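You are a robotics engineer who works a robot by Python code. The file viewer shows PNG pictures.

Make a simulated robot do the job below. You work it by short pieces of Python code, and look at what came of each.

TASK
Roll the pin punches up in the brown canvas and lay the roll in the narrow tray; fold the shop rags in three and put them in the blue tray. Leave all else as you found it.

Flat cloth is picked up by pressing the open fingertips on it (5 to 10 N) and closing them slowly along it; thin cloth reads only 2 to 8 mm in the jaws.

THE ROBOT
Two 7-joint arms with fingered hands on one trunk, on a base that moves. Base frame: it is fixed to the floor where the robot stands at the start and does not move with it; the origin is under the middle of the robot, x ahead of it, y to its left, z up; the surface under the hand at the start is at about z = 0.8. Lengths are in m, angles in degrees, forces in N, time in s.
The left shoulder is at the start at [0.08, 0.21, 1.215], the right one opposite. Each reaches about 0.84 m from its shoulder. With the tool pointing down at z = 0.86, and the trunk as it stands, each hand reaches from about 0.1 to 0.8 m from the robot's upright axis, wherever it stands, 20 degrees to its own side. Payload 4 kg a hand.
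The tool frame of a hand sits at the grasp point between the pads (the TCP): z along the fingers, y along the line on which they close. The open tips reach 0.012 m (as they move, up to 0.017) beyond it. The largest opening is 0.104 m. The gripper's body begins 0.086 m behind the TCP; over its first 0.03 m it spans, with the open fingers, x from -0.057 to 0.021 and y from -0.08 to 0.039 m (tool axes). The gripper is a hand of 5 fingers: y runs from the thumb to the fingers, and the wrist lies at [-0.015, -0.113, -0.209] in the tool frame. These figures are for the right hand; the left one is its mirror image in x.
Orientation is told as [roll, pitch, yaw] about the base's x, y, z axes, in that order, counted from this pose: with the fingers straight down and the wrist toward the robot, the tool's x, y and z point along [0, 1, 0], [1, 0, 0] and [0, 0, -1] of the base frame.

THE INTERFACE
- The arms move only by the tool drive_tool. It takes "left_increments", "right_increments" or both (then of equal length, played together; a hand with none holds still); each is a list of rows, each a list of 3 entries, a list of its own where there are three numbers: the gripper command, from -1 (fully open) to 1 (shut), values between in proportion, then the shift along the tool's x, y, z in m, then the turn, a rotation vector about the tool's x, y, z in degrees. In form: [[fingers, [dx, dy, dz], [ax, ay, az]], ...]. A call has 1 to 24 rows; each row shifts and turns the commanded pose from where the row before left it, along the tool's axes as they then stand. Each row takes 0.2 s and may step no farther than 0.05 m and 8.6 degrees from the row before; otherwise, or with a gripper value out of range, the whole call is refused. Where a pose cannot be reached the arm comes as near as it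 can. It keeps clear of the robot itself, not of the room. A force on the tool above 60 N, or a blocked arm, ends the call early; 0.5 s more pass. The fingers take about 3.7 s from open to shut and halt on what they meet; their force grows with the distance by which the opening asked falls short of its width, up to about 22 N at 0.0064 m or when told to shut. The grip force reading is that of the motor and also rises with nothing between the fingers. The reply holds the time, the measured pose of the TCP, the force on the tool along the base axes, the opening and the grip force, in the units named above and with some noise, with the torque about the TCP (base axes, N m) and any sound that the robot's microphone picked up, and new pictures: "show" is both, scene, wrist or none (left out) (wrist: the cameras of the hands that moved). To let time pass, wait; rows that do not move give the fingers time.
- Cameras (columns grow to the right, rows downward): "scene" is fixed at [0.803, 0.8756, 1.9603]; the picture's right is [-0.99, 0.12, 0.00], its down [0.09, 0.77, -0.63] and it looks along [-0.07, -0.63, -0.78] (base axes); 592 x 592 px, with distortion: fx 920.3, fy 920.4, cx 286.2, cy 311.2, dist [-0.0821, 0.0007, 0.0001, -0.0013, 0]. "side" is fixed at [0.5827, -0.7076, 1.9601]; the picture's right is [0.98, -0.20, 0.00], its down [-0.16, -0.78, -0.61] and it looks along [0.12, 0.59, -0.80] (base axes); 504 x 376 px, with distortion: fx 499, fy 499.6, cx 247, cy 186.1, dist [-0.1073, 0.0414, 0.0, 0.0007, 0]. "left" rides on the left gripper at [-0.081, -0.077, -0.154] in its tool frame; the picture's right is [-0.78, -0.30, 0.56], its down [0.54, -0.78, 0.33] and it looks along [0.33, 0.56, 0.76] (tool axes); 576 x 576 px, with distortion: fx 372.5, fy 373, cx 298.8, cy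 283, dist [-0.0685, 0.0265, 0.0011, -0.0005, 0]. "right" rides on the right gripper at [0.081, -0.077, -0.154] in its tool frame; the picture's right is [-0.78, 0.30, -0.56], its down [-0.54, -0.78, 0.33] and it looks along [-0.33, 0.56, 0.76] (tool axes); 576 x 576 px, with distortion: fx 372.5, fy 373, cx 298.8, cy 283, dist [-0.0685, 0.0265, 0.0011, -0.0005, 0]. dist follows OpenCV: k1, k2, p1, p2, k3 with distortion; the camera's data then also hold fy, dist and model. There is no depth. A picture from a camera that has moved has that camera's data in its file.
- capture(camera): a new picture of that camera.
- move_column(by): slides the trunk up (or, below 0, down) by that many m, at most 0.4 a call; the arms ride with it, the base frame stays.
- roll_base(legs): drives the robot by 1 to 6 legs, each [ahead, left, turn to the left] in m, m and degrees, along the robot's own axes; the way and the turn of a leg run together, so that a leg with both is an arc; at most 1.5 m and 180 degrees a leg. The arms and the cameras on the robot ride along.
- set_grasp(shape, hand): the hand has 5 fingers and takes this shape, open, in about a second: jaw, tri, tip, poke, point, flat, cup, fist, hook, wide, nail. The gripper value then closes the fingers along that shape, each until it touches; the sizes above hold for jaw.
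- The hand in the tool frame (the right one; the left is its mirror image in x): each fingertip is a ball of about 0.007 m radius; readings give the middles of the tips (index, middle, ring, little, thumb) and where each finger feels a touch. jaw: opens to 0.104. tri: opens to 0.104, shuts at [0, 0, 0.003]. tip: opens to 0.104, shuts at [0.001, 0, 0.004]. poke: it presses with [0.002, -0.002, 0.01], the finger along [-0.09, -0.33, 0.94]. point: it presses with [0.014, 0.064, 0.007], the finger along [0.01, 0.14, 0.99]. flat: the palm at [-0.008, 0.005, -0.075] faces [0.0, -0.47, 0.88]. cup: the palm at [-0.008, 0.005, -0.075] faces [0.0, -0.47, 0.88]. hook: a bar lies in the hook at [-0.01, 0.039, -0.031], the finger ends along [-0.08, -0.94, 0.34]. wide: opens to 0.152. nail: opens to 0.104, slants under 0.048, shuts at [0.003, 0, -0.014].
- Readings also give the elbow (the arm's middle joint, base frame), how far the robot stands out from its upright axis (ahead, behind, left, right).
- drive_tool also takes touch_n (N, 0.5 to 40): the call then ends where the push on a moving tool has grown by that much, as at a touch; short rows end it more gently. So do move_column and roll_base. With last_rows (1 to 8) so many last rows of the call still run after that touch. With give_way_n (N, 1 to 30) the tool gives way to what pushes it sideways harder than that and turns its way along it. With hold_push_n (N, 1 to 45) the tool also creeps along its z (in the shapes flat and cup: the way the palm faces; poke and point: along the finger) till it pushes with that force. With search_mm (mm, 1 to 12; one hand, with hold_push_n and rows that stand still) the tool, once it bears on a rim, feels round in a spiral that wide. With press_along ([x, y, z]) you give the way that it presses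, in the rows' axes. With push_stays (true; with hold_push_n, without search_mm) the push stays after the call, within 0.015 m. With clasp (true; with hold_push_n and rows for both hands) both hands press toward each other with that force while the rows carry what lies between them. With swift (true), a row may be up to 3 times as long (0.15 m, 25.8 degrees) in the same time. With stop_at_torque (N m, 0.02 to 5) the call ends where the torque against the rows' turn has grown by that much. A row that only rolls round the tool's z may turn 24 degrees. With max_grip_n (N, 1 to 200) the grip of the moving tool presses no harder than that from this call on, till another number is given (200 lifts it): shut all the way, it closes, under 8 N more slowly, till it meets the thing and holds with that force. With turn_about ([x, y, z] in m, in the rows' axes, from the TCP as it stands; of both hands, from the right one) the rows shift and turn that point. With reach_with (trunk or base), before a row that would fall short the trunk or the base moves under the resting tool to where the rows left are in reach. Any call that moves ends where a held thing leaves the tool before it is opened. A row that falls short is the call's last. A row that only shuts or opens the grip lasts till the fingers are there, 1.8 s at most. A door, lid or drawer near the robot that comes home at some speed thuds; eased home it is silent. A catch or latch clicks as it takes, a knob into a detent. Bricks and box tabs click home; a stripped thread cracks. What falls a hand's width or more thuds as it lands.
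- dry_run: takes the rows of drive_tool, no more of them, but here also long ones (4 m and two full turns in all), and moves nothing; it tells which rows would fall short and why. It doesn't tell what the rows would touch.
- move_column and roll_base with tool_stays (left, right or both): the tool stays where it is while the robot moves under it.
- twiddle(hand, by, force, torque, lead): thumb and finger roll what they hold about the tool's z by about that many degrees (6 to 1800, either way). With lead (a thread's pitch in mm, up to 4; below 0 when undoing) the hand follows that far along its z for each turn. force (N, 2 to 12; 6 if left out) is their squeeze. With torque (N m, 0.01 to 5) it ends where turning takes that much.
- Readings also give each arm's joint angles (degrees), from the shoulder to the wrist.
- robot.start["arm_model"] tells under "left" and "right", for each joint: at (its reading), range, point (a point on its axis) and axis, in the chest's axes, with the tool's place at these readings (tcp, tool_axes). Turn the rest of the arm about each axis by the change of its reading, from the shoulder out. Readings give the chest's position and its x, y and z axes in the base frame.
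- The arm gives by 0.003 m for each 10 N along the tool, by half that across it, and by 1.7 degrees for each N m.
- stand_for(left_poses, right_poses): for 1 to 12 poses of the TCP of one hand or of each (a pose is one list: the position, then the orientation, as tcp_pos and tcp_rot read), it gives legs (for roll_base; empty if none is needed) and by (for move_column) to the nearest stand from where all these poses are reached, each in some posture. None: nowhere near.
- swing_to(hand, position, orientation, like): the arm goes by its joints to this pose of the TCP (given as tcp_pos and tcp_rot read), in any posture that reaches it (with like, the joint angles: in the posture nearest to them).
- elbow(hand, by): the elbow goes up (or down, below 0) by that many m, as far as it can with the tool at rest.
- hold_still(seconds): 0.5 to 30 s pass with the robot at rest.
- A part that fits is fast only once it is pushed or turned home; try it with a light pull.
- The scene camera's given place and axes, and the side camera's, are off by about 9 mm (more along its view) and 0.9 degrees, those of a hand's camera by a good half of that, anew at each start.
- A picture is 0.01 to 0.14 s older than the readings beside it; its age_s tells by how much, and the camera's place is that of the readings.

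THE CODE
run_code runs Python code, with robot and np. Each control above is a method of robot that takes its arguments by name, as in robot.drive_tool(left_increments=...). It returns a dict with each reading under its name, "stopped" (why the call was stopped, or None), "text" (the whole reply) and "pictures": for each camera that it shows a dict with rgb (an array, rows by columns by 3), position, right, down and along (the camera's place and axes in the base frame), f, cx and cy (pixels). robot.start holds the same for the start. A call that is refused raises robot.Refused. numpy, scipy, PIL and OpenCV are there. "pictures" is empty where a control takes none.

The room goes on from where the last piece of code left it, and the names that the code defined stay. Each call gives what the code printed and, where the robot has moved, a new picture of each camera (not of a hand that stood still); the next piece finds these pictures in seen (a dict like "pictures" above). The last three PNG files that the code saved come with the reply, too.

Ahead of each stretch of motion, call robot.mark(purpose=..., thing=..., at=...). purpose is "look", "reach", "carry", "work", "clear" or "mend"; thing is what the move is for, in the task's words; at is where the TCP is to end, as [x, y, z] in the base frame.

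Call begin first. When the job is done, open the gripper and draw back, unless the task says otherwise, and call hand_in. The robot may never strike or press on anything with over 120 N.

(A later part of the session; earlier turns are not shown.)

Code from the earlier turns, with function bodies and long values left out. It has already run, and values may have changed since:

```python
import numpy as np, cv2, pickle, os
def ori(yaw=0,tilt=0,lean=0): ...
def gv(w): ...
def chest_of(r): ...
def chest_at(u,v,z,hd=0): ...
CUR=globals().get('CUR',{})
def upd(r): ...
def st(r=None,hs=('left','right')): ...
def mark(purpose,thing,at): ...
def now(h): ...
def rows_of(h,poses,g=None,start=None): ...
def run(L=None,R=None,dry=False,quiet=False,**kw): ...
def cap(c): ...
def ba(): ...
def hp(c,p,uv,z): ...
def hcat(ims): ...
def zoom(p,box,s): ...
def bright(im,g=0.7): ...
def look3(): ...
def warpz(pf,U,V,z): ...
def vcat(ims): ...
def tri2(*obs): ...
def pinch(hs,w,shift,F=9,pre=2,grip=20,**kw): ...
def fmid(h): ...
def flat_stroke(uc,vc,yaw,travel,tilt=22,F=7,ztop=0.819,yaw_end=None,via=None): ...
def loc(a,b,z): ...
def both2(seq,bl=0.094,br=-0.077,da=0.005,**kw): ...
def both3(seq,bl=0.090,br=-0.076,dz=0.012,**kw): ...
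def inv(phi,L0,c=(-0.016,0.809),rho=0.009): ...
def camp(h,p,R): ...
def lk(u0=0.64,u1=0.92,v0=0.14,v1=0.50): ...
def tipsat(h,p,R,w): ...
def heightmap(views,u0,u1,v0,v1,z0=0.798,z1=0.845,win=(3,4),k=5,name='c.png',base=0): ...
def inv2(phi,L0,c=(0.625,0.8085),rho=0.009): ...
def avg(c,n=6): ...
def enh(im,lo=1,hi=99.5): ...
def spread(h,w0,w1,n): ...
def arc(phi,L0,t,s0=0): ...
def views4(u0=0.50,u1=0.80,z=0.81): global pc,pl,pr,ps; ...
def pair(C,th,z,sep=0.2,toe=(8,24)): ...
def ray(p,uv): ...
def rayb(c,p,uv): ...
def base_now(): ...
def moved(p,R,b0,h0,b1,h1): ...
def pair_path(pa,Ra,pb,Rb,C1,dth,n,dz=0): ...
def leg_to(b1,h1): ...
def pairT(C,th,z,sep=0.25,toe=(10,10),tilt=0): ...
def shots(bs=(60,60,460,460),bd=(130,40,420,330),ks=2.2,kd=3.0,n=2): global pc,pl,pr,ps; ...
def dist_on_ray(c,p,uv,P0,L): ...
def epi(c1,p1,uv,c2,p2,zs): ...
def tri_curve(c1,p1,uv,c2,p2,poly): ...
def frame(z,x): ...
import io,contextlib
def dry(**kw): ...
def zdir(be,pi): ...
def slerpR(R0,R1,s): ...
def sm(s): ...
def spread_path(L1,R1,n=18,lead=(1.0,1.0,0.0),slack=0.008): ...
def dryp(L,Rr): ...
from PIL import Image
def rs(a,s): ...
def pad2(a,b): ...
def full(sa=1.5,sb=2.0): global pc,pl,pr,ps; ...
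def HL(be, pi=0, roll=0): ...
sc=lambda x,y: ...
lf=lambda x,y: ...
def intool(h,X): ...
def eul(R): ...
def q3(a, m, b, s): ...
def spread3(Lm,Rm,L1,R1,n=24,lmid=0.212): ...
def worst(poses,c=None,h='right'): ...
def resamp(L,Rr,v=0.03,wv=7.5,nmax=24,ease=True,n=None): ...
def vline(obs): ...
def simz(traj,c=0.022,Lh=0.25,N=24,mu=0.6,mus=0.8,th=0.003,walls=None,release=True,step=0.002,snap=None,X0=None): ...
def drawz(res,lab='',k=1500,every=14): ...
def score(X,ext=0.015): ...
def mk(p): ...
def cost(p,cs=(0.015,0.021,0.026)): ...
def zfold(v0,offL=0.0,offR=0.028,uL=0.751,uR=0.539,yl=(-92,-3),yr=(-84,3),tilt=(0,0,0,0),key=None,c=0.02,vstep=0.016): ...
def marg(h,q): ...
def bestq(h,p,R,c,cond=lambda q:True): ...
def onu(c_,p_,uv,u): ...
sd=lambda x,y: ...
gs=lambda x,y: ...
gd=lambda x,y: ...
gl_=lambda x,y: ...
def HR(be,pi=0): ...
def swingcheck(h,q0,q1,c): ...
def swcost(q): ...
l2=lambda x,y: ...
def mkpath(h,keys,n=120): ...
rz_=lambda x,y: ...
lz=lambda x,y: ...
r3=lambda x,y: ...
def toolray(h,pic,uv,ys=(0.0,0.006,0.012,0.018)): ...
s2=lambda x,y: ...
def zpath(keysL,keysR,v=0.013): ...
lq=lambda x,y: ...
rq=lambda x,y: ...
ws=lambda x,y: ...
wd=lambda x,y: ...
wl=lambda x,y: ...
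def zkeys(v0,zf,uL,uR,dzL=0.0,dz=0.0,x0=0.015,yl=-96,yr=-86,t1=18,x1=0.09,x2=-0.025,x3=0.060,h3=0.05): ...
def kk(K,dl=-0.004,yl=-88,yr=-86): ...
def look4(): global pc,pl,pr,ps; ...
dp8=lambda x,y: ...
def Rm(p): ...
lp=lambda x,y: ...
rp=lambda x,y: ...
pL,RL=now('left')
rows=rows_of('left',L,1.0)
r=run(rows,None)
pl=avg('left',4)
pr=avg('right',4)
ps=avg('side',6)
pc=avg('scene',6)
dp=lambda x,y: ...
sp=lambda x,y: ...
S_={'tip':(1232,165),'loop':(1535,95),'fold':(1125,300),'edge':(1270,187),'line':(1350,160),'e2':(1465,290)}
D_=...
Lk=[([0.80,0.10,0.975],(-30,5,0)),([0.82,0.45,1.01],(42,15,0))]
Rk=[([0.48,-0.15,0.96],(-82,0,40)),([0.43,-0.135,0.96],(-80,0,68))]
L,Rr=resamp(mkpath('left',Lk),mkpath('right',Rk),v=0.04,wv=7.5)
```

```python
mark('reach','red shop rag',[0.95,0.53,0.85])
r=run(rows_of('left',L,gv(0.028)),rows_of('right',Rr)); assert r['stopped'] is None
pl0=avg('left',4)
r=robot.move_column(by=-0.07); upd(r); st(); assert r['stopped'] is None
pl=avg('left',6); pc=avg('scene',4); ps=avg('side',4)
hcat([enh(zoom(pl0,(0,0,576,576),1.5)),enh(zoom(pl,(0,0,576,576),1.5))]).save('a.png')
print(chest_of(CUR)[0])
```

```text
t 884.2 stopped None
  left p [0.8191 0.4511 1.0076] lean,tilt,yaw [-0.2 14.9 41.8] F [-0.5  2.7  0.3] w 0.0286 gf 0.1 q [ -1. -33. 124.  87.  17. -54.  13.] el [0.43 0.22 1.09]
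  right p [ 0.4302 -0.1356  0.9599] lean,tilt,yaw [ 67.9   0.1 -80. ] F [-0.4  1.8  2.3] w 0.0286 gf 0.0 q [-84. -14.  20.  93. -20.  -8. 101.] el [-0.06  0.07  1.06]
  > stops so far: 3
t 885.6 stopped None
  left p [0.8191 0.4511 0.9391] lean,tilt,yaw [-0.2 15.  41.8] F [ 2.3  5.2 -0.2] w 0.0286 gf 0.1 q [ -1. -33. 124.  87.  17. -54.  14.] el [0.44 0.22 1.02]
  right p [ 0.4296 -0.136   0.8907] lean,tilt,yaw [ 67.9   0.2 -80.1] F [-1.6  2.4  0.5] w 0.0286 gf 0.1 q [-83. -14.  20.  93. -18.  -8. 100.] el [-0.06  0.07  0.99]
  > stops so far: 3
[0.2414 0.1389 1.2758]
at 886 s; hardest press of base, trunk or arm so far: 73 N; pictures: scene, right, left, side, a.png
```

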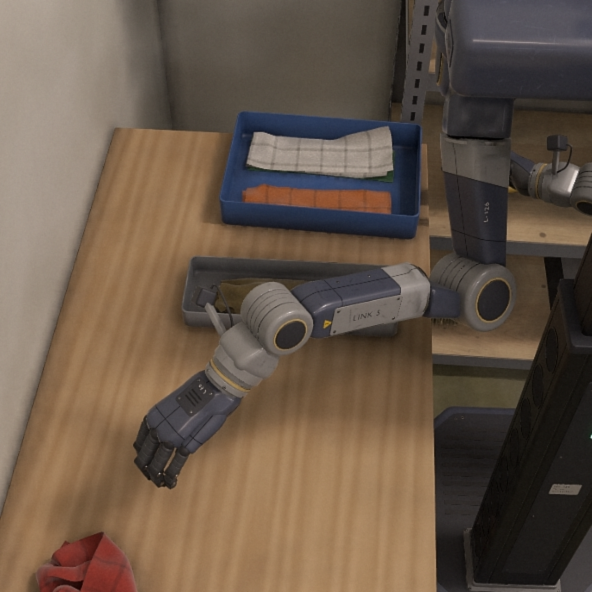

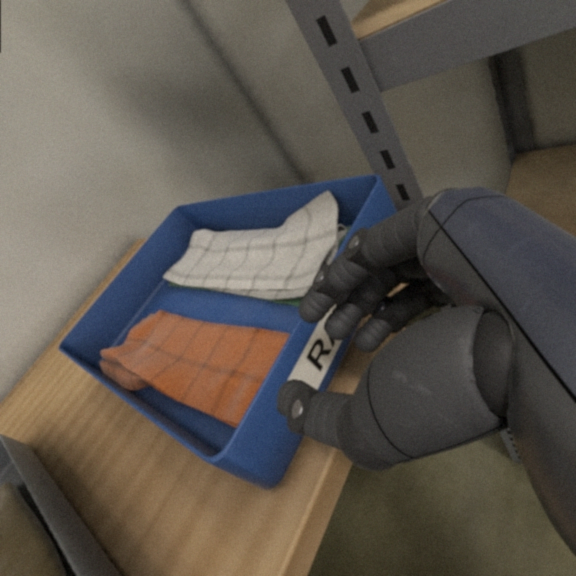

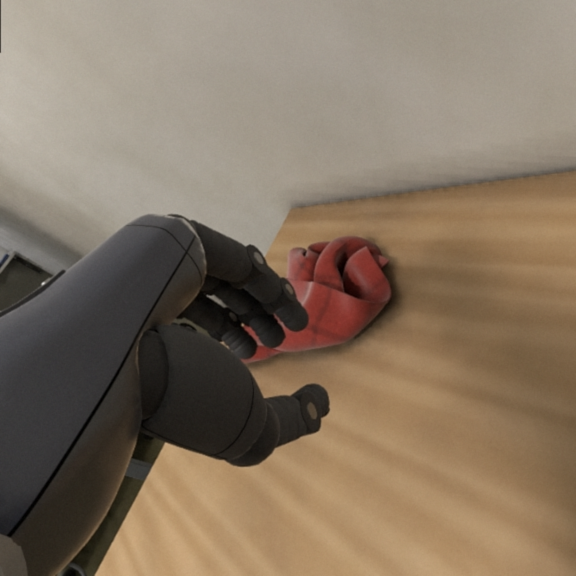

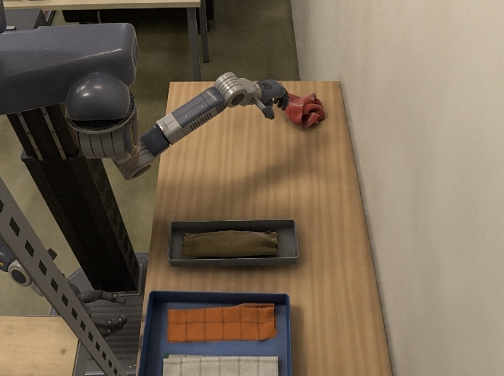

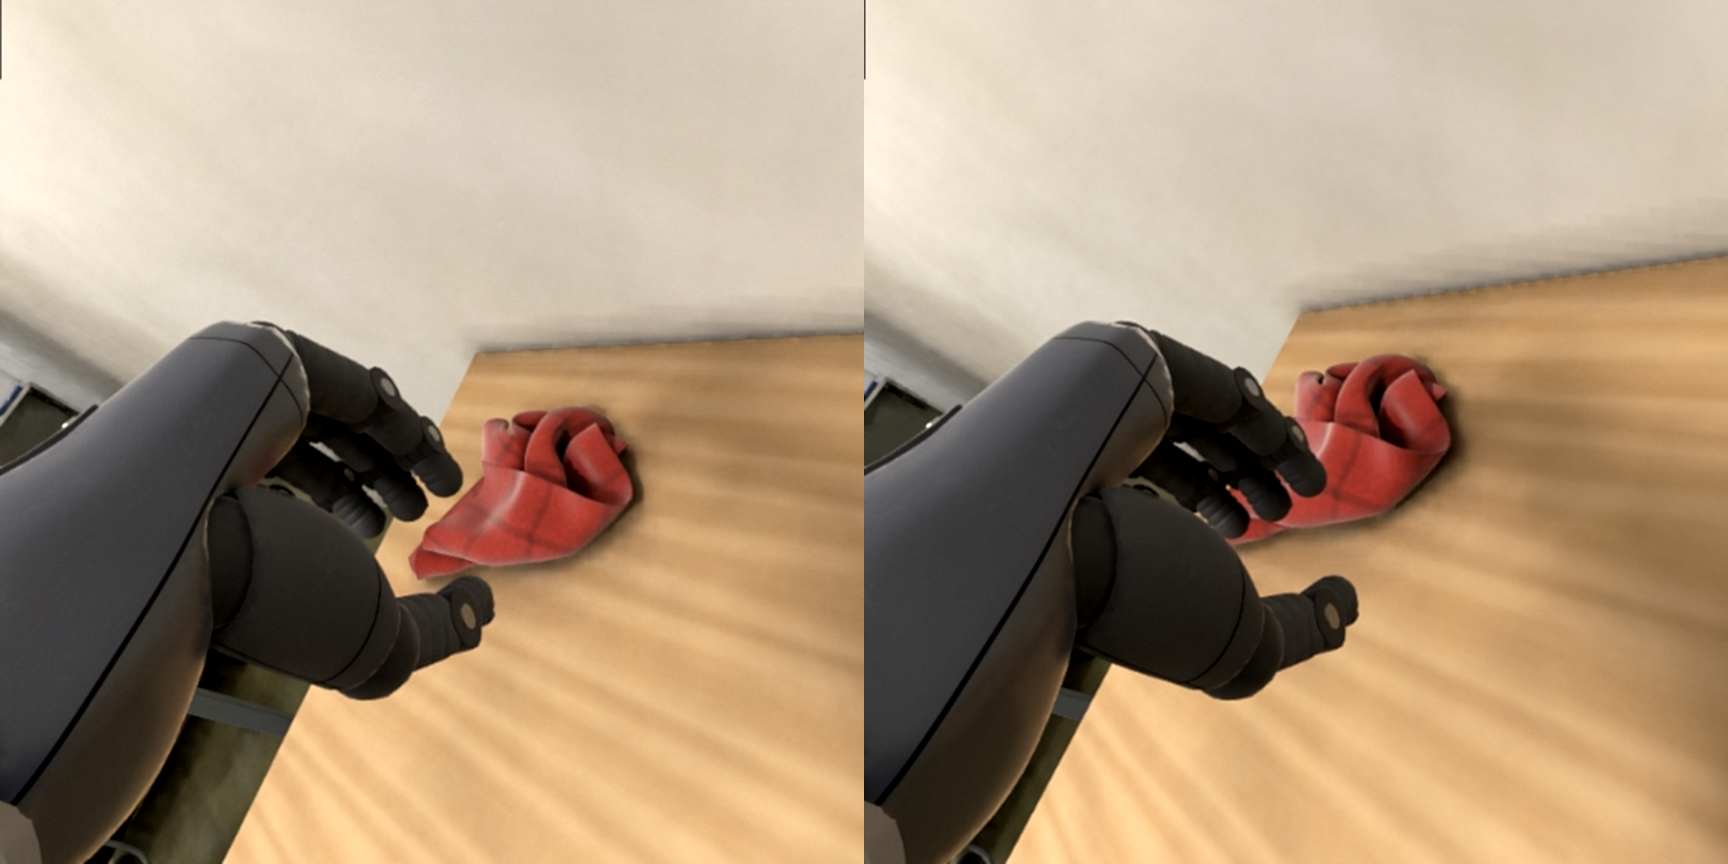

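```python
def gam(im,g=0.7):
    a=np.asarray(im).astype(float); ch=a[...,0]*0.6+a[...,1]*0.8; l,h=np.percentile(ch,1),np.percentile(ch,70); return Image.fromarray((np.clip((ch-l)/(h-l),0,1)**g*255).astype(np.uint8))
enh(zoom(pl0,(265,255,435,395),8)).save('a.png'); enh(zoom(pl,(265,220,405,370),8)).save('b.png'); enh(zoom(ps,(265,80,335,135),14)).save('c.png')
```

```text
at 886 s; hardest press of base, trunk or arm so far: 73 N; pictures: a.png, b.png, c.png
```

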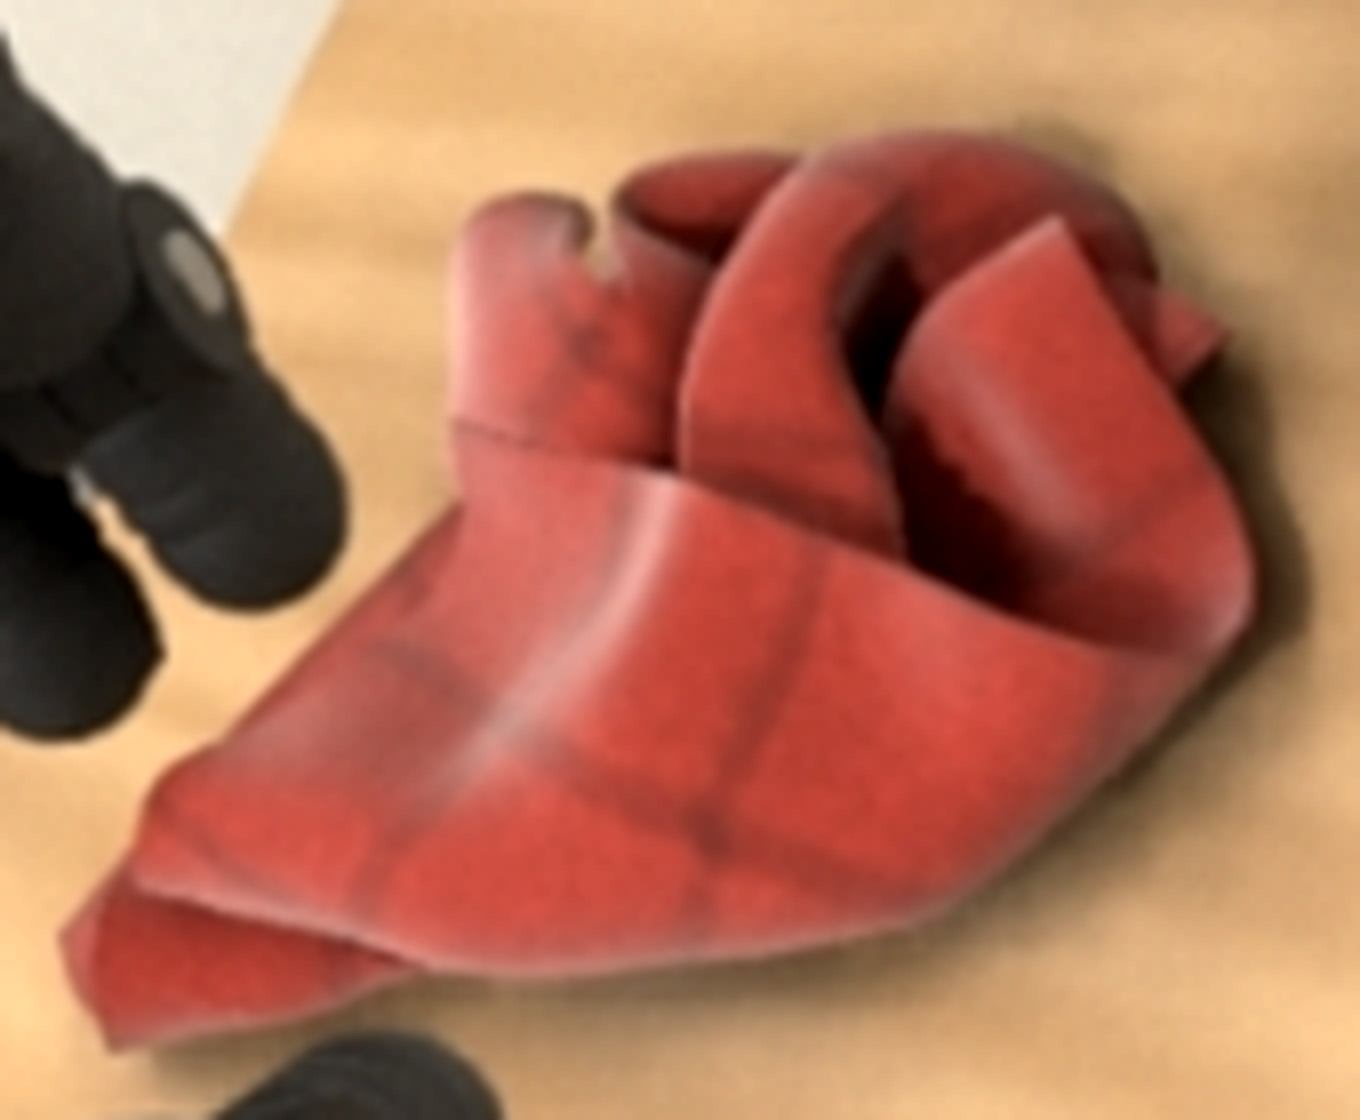

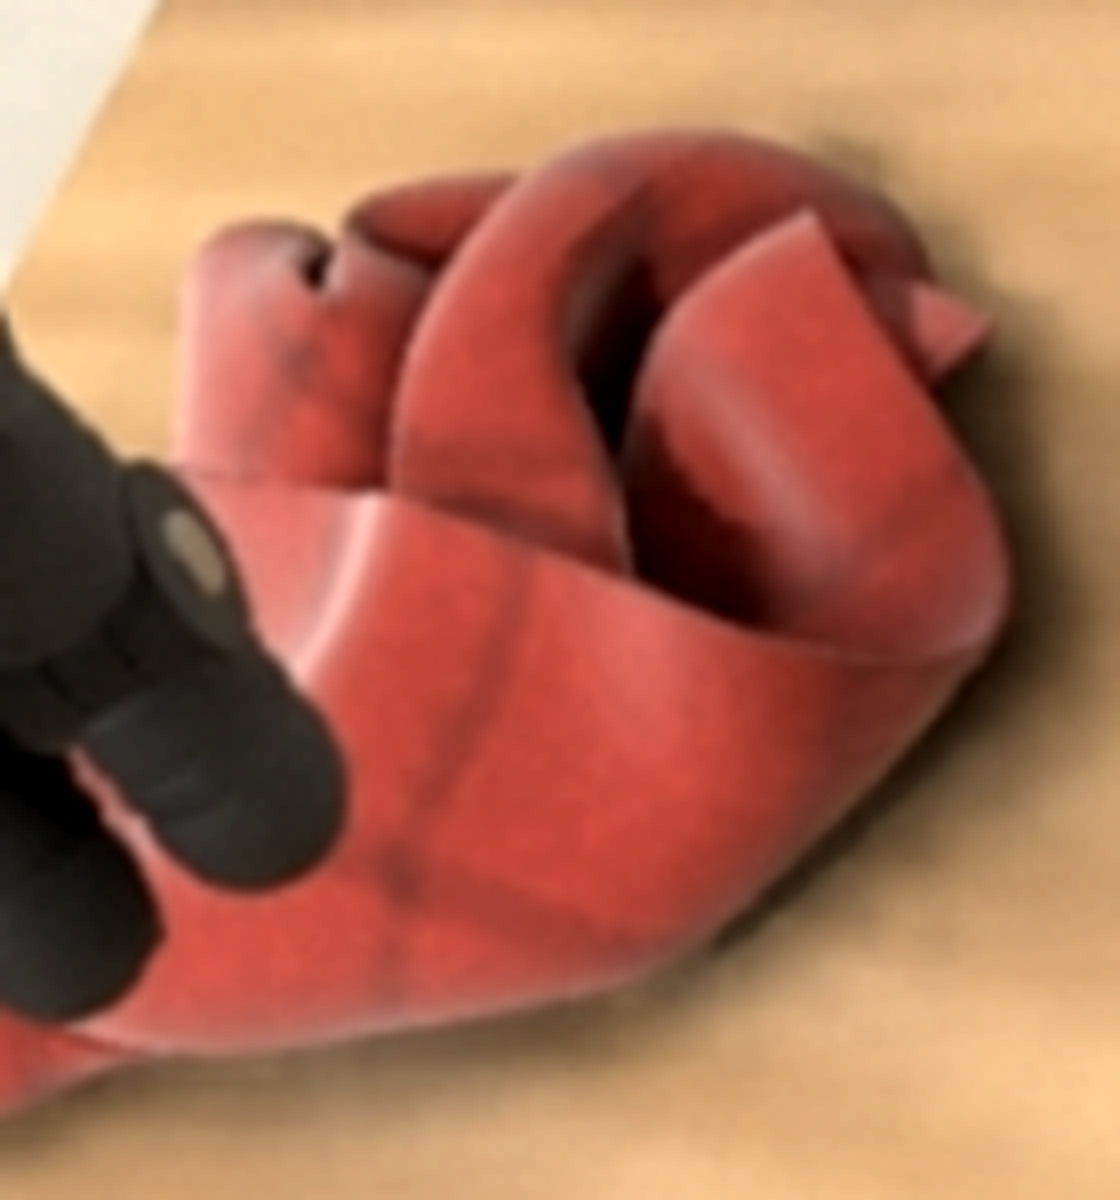

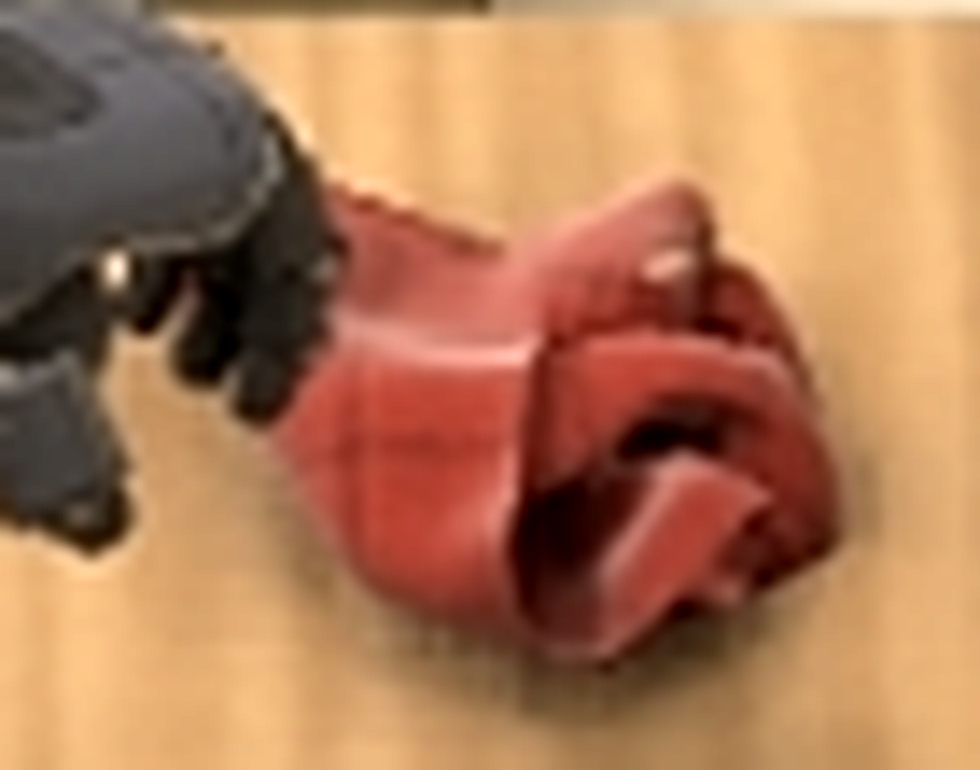

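```python
l0=lambda x,y:(265+x/8,255+y/8); l1=lambda x,y:(265+x/8,220+y/8); dp=lambda x,y:(265+x/14,80+y/14)
print('C',tri2(('left',pl,l1(808,210)),('left',pl0,l0(1060,218)),('side',ps,dp(768,497))))
for a,xy in {'tip':(1232,165),'fold':(1125,300),'f2':(1135,270)}.items(): print(' C scene',a,tri2(('left',pl,l1(808,210)),('left',pl0,l0(1060,218)),('scene',pc,sp(*xy))))
print('low tip',tri2(('left',pl,l1(993,322)),('left',pl0,l0(1230,330)),('scene',pc,sp(1232,165))))
polyS=[sp(1125,300),sp(1140,262),sp(1270,187),sp(1350,160),sp(1535,95)]
for nm,xy in dict(e1=(870,300),e2=(935,395),line1=(980,475),e3=(1008,570),e4=(975,650)).items(): print(nm,[np.round(x,4) for x in tri_curve('left',pl,l1(*xy),'scene',pc,polyS)])
polyS2=[sp(1535,95),sp(1465,290),sp(1360,565)]
for nm,xy in dict(g1=(860,662),g2=(750,630),line3=(527,548),g4=(380,495)).items(): print(nm,[np.round(x,4) for x in tri_curve('left',pl,l1(*xy),'scene',pc,polyS2)])
polyD=[dp(768,497),dp(690,452),dp(600,470)]
for nm,xy in dict(o1=(740,252),o2=(680,300),o3=(640,380)).items(): print(nm,[np.round(x,4) for x in tri_curve('left',pl,l1(*xy),'side',ps,polyD)])
enh(zoom(pc,(25,520,150,592),10)).save('a.png')
```

```text
C (array([0.9727, 0.5475, 0.8226]), [0.0006, 0.0002, 0.0004])
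 C scene tip (array([0.9572, 0.5301, 0.8436]), [0.0014, 0.0029, 0.0032])
 C scene fold (array([0.9725, 0.5473, 0.8232]), [0.0004, 0.0004, 0.0002])
 C scene f2 (array([0.9702, 0.5439, 0.8272]), [0.0006, 0.0002, 0.0007])
low tip (array([0.9609, 0.5197, 0.8163]), [0.0005, 0.0005, 0.0009])
e1 [np.float64(0.0002), array([0.9577, 0.531 , 0.825 ])]
e2 [np.float64(0.0), array([0.9482, 0.5213, 0.8191])]
line1 [np.float64(0.0006), array([0.9411, 0.5152, 0.8137])]
e3 [np.float64(0.0006), array([0.9301, 0.5085, 0.8113])]
e4 [np.float64(0.0006), array([0.9172, 0.5051, 0.8163])]
g1 [np.float64(0.0), array([0.9336, 0.5519, 0.7761])]
g2 [np.float64(0.0002), array([0.9369, 0.5717, 0.776 ])]
line3 [np.float64(0.0), array([0.9168, 0.5598, 0.8325])]
g4 [np.float64(0.0), array([0.9065, 0.5542, 0.862 ])]
o1 [np.float64(0.0), array([0.9597, 0.5468, 0.8324])]
o2 [np.float64(0.0006), array([0.9547, 0.5557, 0.8292])]
o3 [np.float64(0.001), array([0.9611, 0.5854, 0.8003])]
at 886 s; hardest press of base, trunk or arm so far: 73 N; pictures: a.png
```

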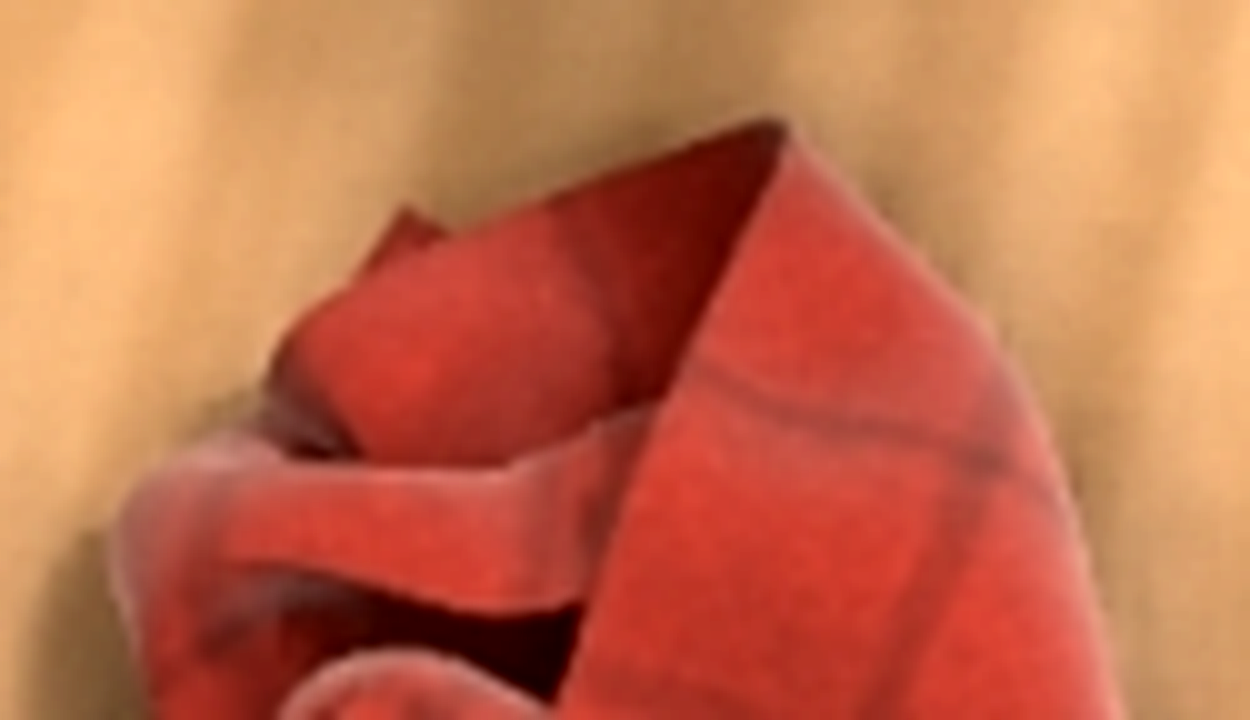

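```python
print([l for l in CUR['text'].split('\n') if any(k in l for k in ('stand','base','chest','column','trunk'))])
print(base_now())
P_=np.array([0.961,0.533,0.822])
for vb in (0.14,0.25,0.3,0.35,0.4):
    for cz in (1.2,1.27):
        c=chest_at(0.241,vb,cz,-89)
        out=[]
        for e in [(-44,-5,0),(-30,0,0),(-15,0,0),(-44,0,-15),(-44,0,15)]:
            m,q=bestq('left',P_,ori(*e),c,cond=lambda q:q[1]<0); out.append((e,round(m)))
        print(vb,cz,out)
enh(zoom(cap('scene'),(400,330,592,592),4)).save('a.png')
```

```text
['trunk travel left (down, up): [-0.651, 0.189]', 'stands out: [0.34, 0.36, 0.62, 0.37]', 'chest position: [0.2627, 0.0926, 1.2758]', 'chest axes: [[-0.1644, -0.9864, 0.0001], [0.9864, -0.1644, -0.0007], [0.0007, 0.0, 1.0]]', 'hardest press of base, trunk or arm so far: 73 N']
(array([0.2405, 0.1408]), -89.0)
0.14 1.2 [((-44, -5, 0), -99), ((-30, 0, 0), -99), ((-15, 0, 0), -99), ((-44, 0, -15), -99), ((-44, 0, 15), -99)]
0.14 1.27 [((-44, -5, 0), -99), ((-30, 0, 0), -99), ((-15, 0, 0), -99), ((-44, 0, -15), -99), ((-44, 0, 15), -99)]
0.25 1.2 [((-44, -5, 0), -99), ((-30, 0, 0), -99), ((-15, 0, 0), -99), ((-44, 0, -15), -99), ((-44, 0, 15), -99)]
0.25 1.27 [((-44, -5, 0), -99), ((-30, 0, 0), -99), ((-15, 0, 0), -99), ((-44, 0, -15), -99), ((-44, 0, 15), -99)]
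0.3 1.2 [((-44, -5, 0), -99), ((-30, 0, 0), -99), ((-15, 0, 0), 7), ((-44, 0, -15), -99), ((-44, 0, 15), 7)]
0.3 1.27 [((-44, -5, 0), -99), ((-30, 0, 0), -99), ((-15, 0, 0), 7), ((-44, 0, -15), -99), ((-44, 0, 15), 6)]
0.35 1.2 [((-44, -5, 0), -99), ((-30, 0, 0), 7), ((-15, 0, 0), 12), ((-44, 0, -15), -99), ((-44, 0, 15), 12)]
0.35 1.27 [((-44, -5, 0), -99), ((-30, 0, 0), 8), ((-15, 0, 0), 14), ((-44, 0, -15), -99), ((-44, 0, 15), 14)]
0.4 1.2 [((-44, -5, 0), 6), ((-30, 0, 0), 12), ((-15, 0, 0), 16), ((-44, 0, -15), -99), ((-44, 0, 15), 16)]
0.4 1.27 [((-44, -5, 0), 7), ((-30, 0, 0), 14), ((-15, 0, 0), 18), ((-44, 0, -15), -99), ((-44, 0, 15), 18)]
at 886 s; hardest press of base, trunk or arm so far: 73 N; pictures: a.png
```

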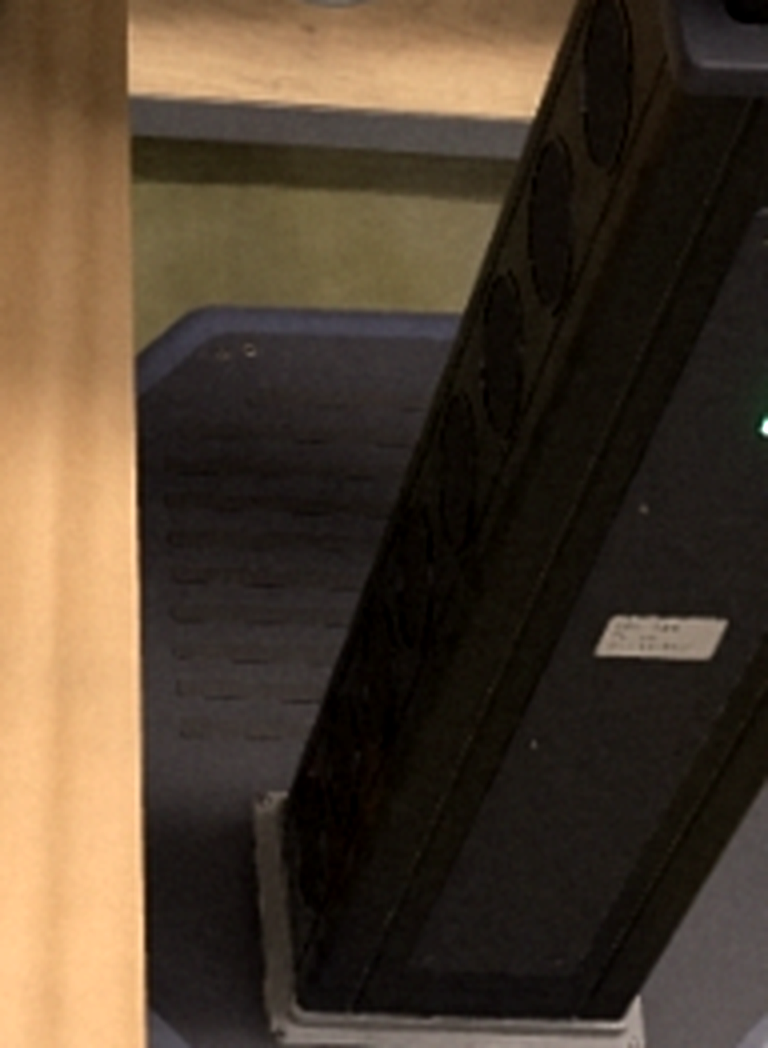

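```python
pc=avg('scene',4); ps=avg('side',4)
bright(zoom(ps,(60,170,200,376),6)).save('a.png') if False else Image.fromarray((np.clip(np.asarray(zoom(ps,(40,150,200,376),6)).astype(float)/255,0,1)**0.55*255).astype(np.uint8)).save('a.png')
Image.fromarray((np.clip(np.asarray(zoom(pc,(400,330,592,592),5)).astype(float)/255,0,1)**0.5*255).astype(np.uint8)).save('b.png')
for z in (0.15,0.2,0.25,0.3): print(z,hp('scene',pc,(448.75,407),z).round(3),hp('scene',pc,(434,420),z).round(3))
print([k for k in robot.start.keys()]); print(robot.start['text'][:1500])
```

```text
0.15 [ 0.329 -0.159  0.15 ] [ 0.364 -0.122  0.15 ]
0.2 [ 0.337 -0.127  0.2  ] [ 0.372 -0.09   0.2  ]
0.25 [ 0.345 -0.095  0.25 ] [ 0.379 -0.059  0.25 ]
0.3 [ 0.354 -0.062  0.3  ] [ 0.386 -0.027  0.3  ]
['stopped', 'text', 'time_s', 'left_tcp_pos', 'left_tcp_rot', 'left_wrist_force', 'left_ft_torque', 'left_gripper_width', 'left_finger_force', 'left_shape', 'left_fingertips', 'left_joint angles', 'left_elbow', 'right_tcp_pos', 'right_tcp_rot', 'right_wrist_force', 'right_ft_torque', 'right_gripper_width', 'right_finger_force', 'right_shape', 'right_fingertips', 'right_joint angles', 'right_elbow', 'trunk travel left (down, up)', 'robot x, y, heading', 'stands out', 'chest position', 'chest axes', 'pictures', 'arm_model']
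time_s: 0.0
left_tcp_pos: [0.4449, 0.5176, 1.032]
left_tcp_rot: [-0.1, 0.1, 0.1]
left_wrist_force: [0.0, 0.0, 0.0]
left_ft_torque: [0.0, 0.0, 0.0]
left_gripper_width: 0.1037
left_finger_force: 0.0
left_shape: jaw
left_fingertips: [[-0.0067, 0.058, 0.003], [0.0104, 0.0598, 0.0034], [0.0276, 0.06, -0.0002], [0.0431, 0.0568, -0.0188], [-0.0001, -0.0593, 0.0018]]
left_joint angles: [76.5, 56.9, -36.6, 87.0, 55.8, -95.6, -19.2]
left_elbow: [0.125, 0.449, 1.038]
right_tcp_pos: [0.4131, -0.1954, 0.9647]
right_tcp_rot: [-0.2, 0.0, -0.1]
right_wrist_force: [0.0, 0.0, 0.0]
right_ft_torque: [0.0, 0.0, 0.0]
right_gripper_width: 0.1037
right_finger_force: 0.1
right_shape: jaw
right_fingertips: [[0.0055, 0.0579, 0.0027], [-0.0116, 0.0586, 0.0038], [-0.0268, 0.059, -0.0005], [-0.0427, 0.0569, -0.0192], [-0.0001, -0.0586, 0.0018]]
right_joint angles: [-63.5, 42.4, 77.6, 129.2, -26.9, -97.7, -38.0]
right_elbow: [0.152, -0.023, 0.991]
trunk travel left (down, up): [-0.59, 0.25]
robot x, y, heading: [-0.0002, -0.0003, -0.3]
stands out: [0.52, 0.27, 0.58, 0.3]
chest position: [0.0023, 0.0018, 1.2154]
chest axes: [[1.0, 0.0, -0.0019], [0.0, 1.0, -0.0015], [0.0019, 0.0015, 1.0]]
at 886 s; hardest press of base, trunk or arm so far: 73 N; pictures: a.png, b.png
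```

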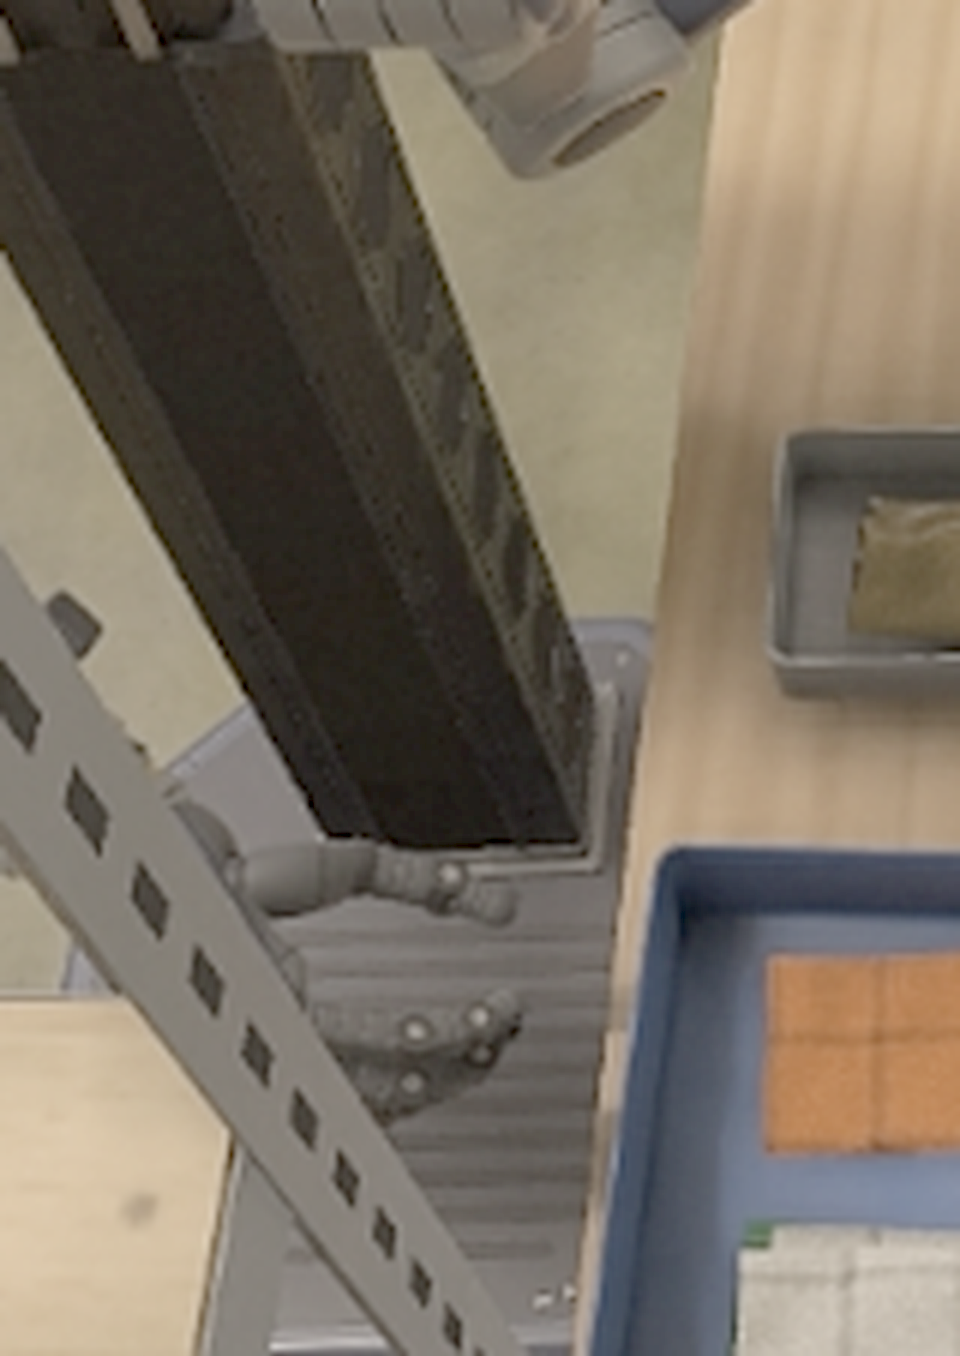

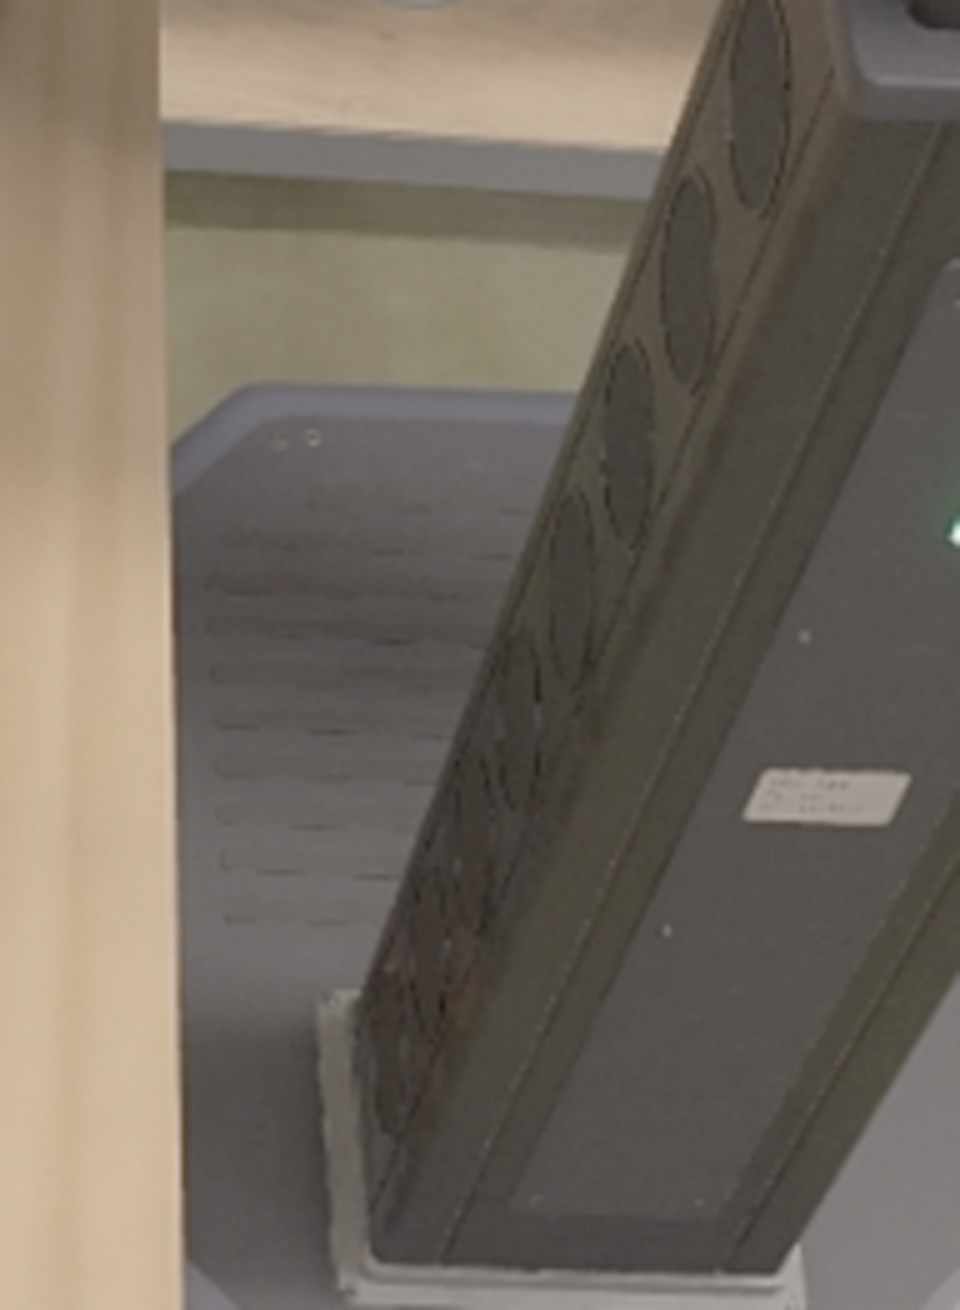

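```python
print(hp('side',ps,(40+70/6,150+960/6),0.2).round(3),hp('side',ps,(40+160/6,150+770/6),0.2).round(3),hp('side',ps,(40+640/6,150+622/6),0.2).round(3))
pL,RL=now('left')
for vb in (0.14,0.25,0.33,0.41):
    c=chest_at(0.24,vb,1.276,-89); m,q=bestq('left',pL,RL,c,cond=lambda q:q[1]<0); print(vb,round(m),None if q is None else np.round(q))
c=chest_at(0.236,0.41,1.276,-89)
for p_,e in [([0.9,0.5,0.92],(0,5,0)),([0.955,0.53,0.87],(-35,-8,5)),(P_,(-35,-10,5)),(P_,(-40,-15,10)),(P_,(-30,-20,10))]:
    m,q=bestq('left',np.array(p_),ori(*e),c,cond=lambda q:q[1]<0); print(p_,e,round(m),None if q is None else np.round(q))
```

```text
[-0.02   0.164  0.2  ] [0.014 0.298 0.2  ] [0.325 0.404 0.2  ]
0.14 27 [  4. -39. 112.  87.  19. -52.  22.]
0.25 42 [  6. -23. 105. 104.   1. -62.  28.]
0.33 36 [ 10. -12.  93. 111. -14. -67.  32.]
0.41 32 [ 15.  -9.  73. 115. -27. -74.  45.]
[0.9, 0.5, 0.92] (0, 5, 0) 27 [-21. -35. 120.  88.  35. -63.  -7.]
[0.955, 0.53, 0.87] (-35, -8, 5) 14 [-44. -52. 133.  48.  56. -67. -55.]
[0.961 0.533 0.822] (-35, -10, 5) 13 [-49. -53. 131.  35.  59. -60. -60.]
[0.961 0.533 0.822] (-40, -15, 10) 14 [ -81.  -52. -132.   38.  -15.  -69.  -87.]
[0.961 0.533 0.822] (-30, -20, 10) 13 [-54. -53. 134.  36.  41. -63. -48.]
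at 886 s; hardest press of base, trunk or arm so far: 73 N; pictures: none, as the robot has not moved
```

```python
mark('reach','red shop rag',[0.961,0.533,0.822])
r=robot.roll_base(legs=[[-0.28,0.0,0.0]],tool_stays='left'); upd(r); st(); print(r['stopped'],base_now(),chest_of(CUR)[0])
pl=avg('left',3)
enh(zoom(pl,(265,220,405,370),6)).save('a.png')
```

```text
t 892.0 stopped None
  left p [0.8194 0.4506 0.9381] lean,tilt,yaw [-0.1 15.  41.8] F [0.4 3.4 0.9] w 0.0286 gf 0.1 q [ -9.   8. 106. 115. -34. -67.  31.] el [0.42 0.3  0.98]
  right p [0.4247 0.1432 0.8901] lean,tilt,yaw [ 67.9   0.1 -80.1] F [-1.6  0.4  2. ] w 0.0286 gf 0.0 q [-83. -14.  20.  93. -18.  -8. 100.] el [-0.06  0.35  0.99]
  > stops so far: 3
None (array([0.2357, 0.42  ]), -89.1) [0.2365 0.4177 1.2756]
at 892 s; hardest press of base, trunk or arm so far: 73 N; pictures: scene, right, side, a.png
```

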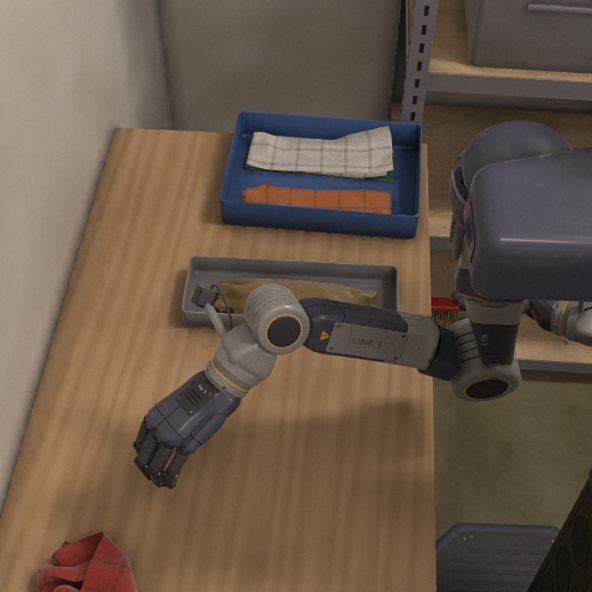

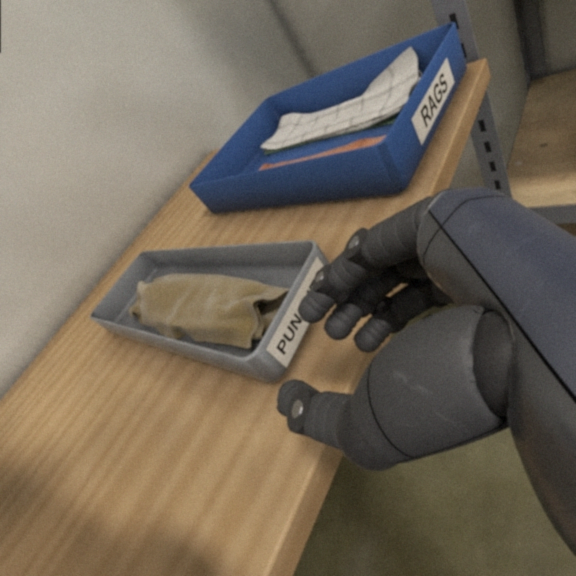

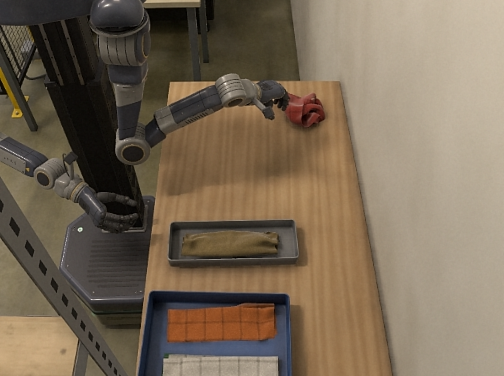

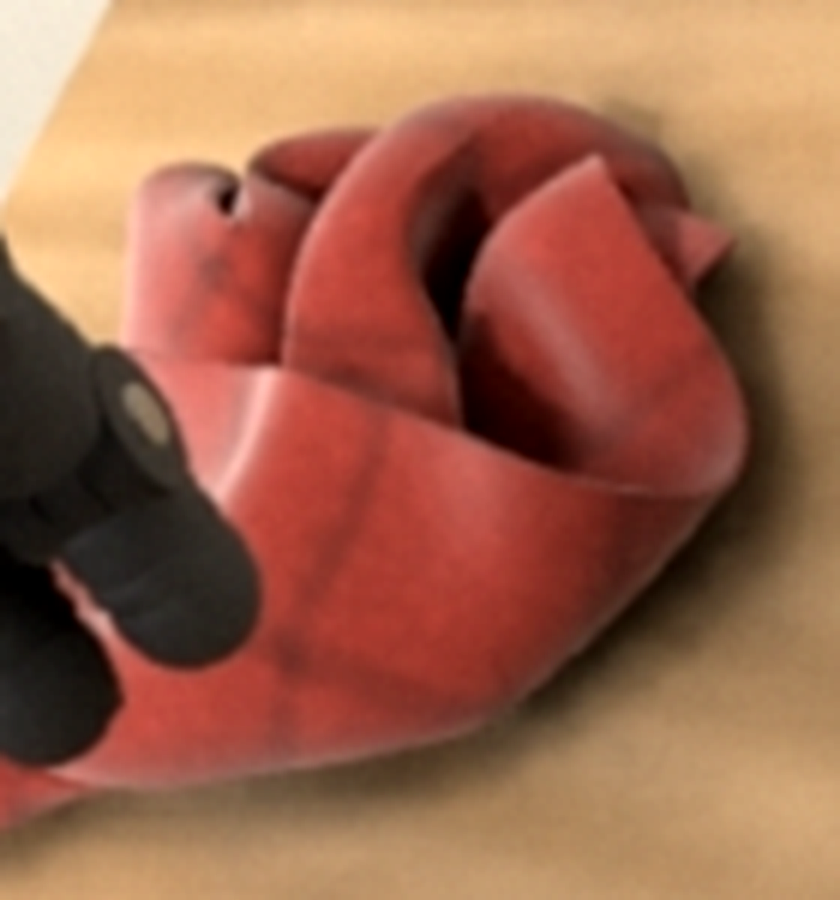

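```python
Lp=mkpath('left',[([0.90,0.495,0.925],(0,2,2)),([0.957,0.532,0.885],(-36,-12,5))])
L,_=resamp(Lp,None,v=0.03,wv=7.5)
f=io.StringIO()
with contextlib.redirect_stdout(f): r=run(rows_of('left',L+[(np.array([0.958,0.535,0.823]),ori(-36,-15,5))]),None,dry=True)
print(r['text'][:300])
if 'every row' in r['text']:
    r=run(rows_of('left',L,gv(0.022)),None); assert r['stopped'] is None
    pl=avg('left',5); pc=avg('scene',4); ps=avg('side',4)
    enh(zoom(pl,(200,200,520,520),4.4)).save('a.png'); hcat([enh(zoom(ps,(265,80,335,135),12)),enh(zoom(pc,(25,490,150,592),7))]).save('b.png')
```

```text
rows 13 load 0.91
every row is in reach
left fingertips at the last pose, as now bent (base frame): [[1.049, 0.333, 0.812], [1.061, 0.344, 0.814], [1.075, 0.354, 0.818], [1.088, 0.359, 0.832], [1.025, 0.367, 0.825]]
t 895.4 stopped None
  left p [0.9576 0.5318 0.8843] lean,tilt,yaw [  5.1 -11.9 -36.2] F [-0.3  2.7  1.4] w 0.0235 gf 0.0 q [-41. -60. 114.  48.  68. -66. -49.] el [0.6  0.55 1.12]
  > stops so far: 3
at 895 s; hardest press of base, trunk or arm so far: 73 N; pictures: scene, left, side, a.png, b.png
```

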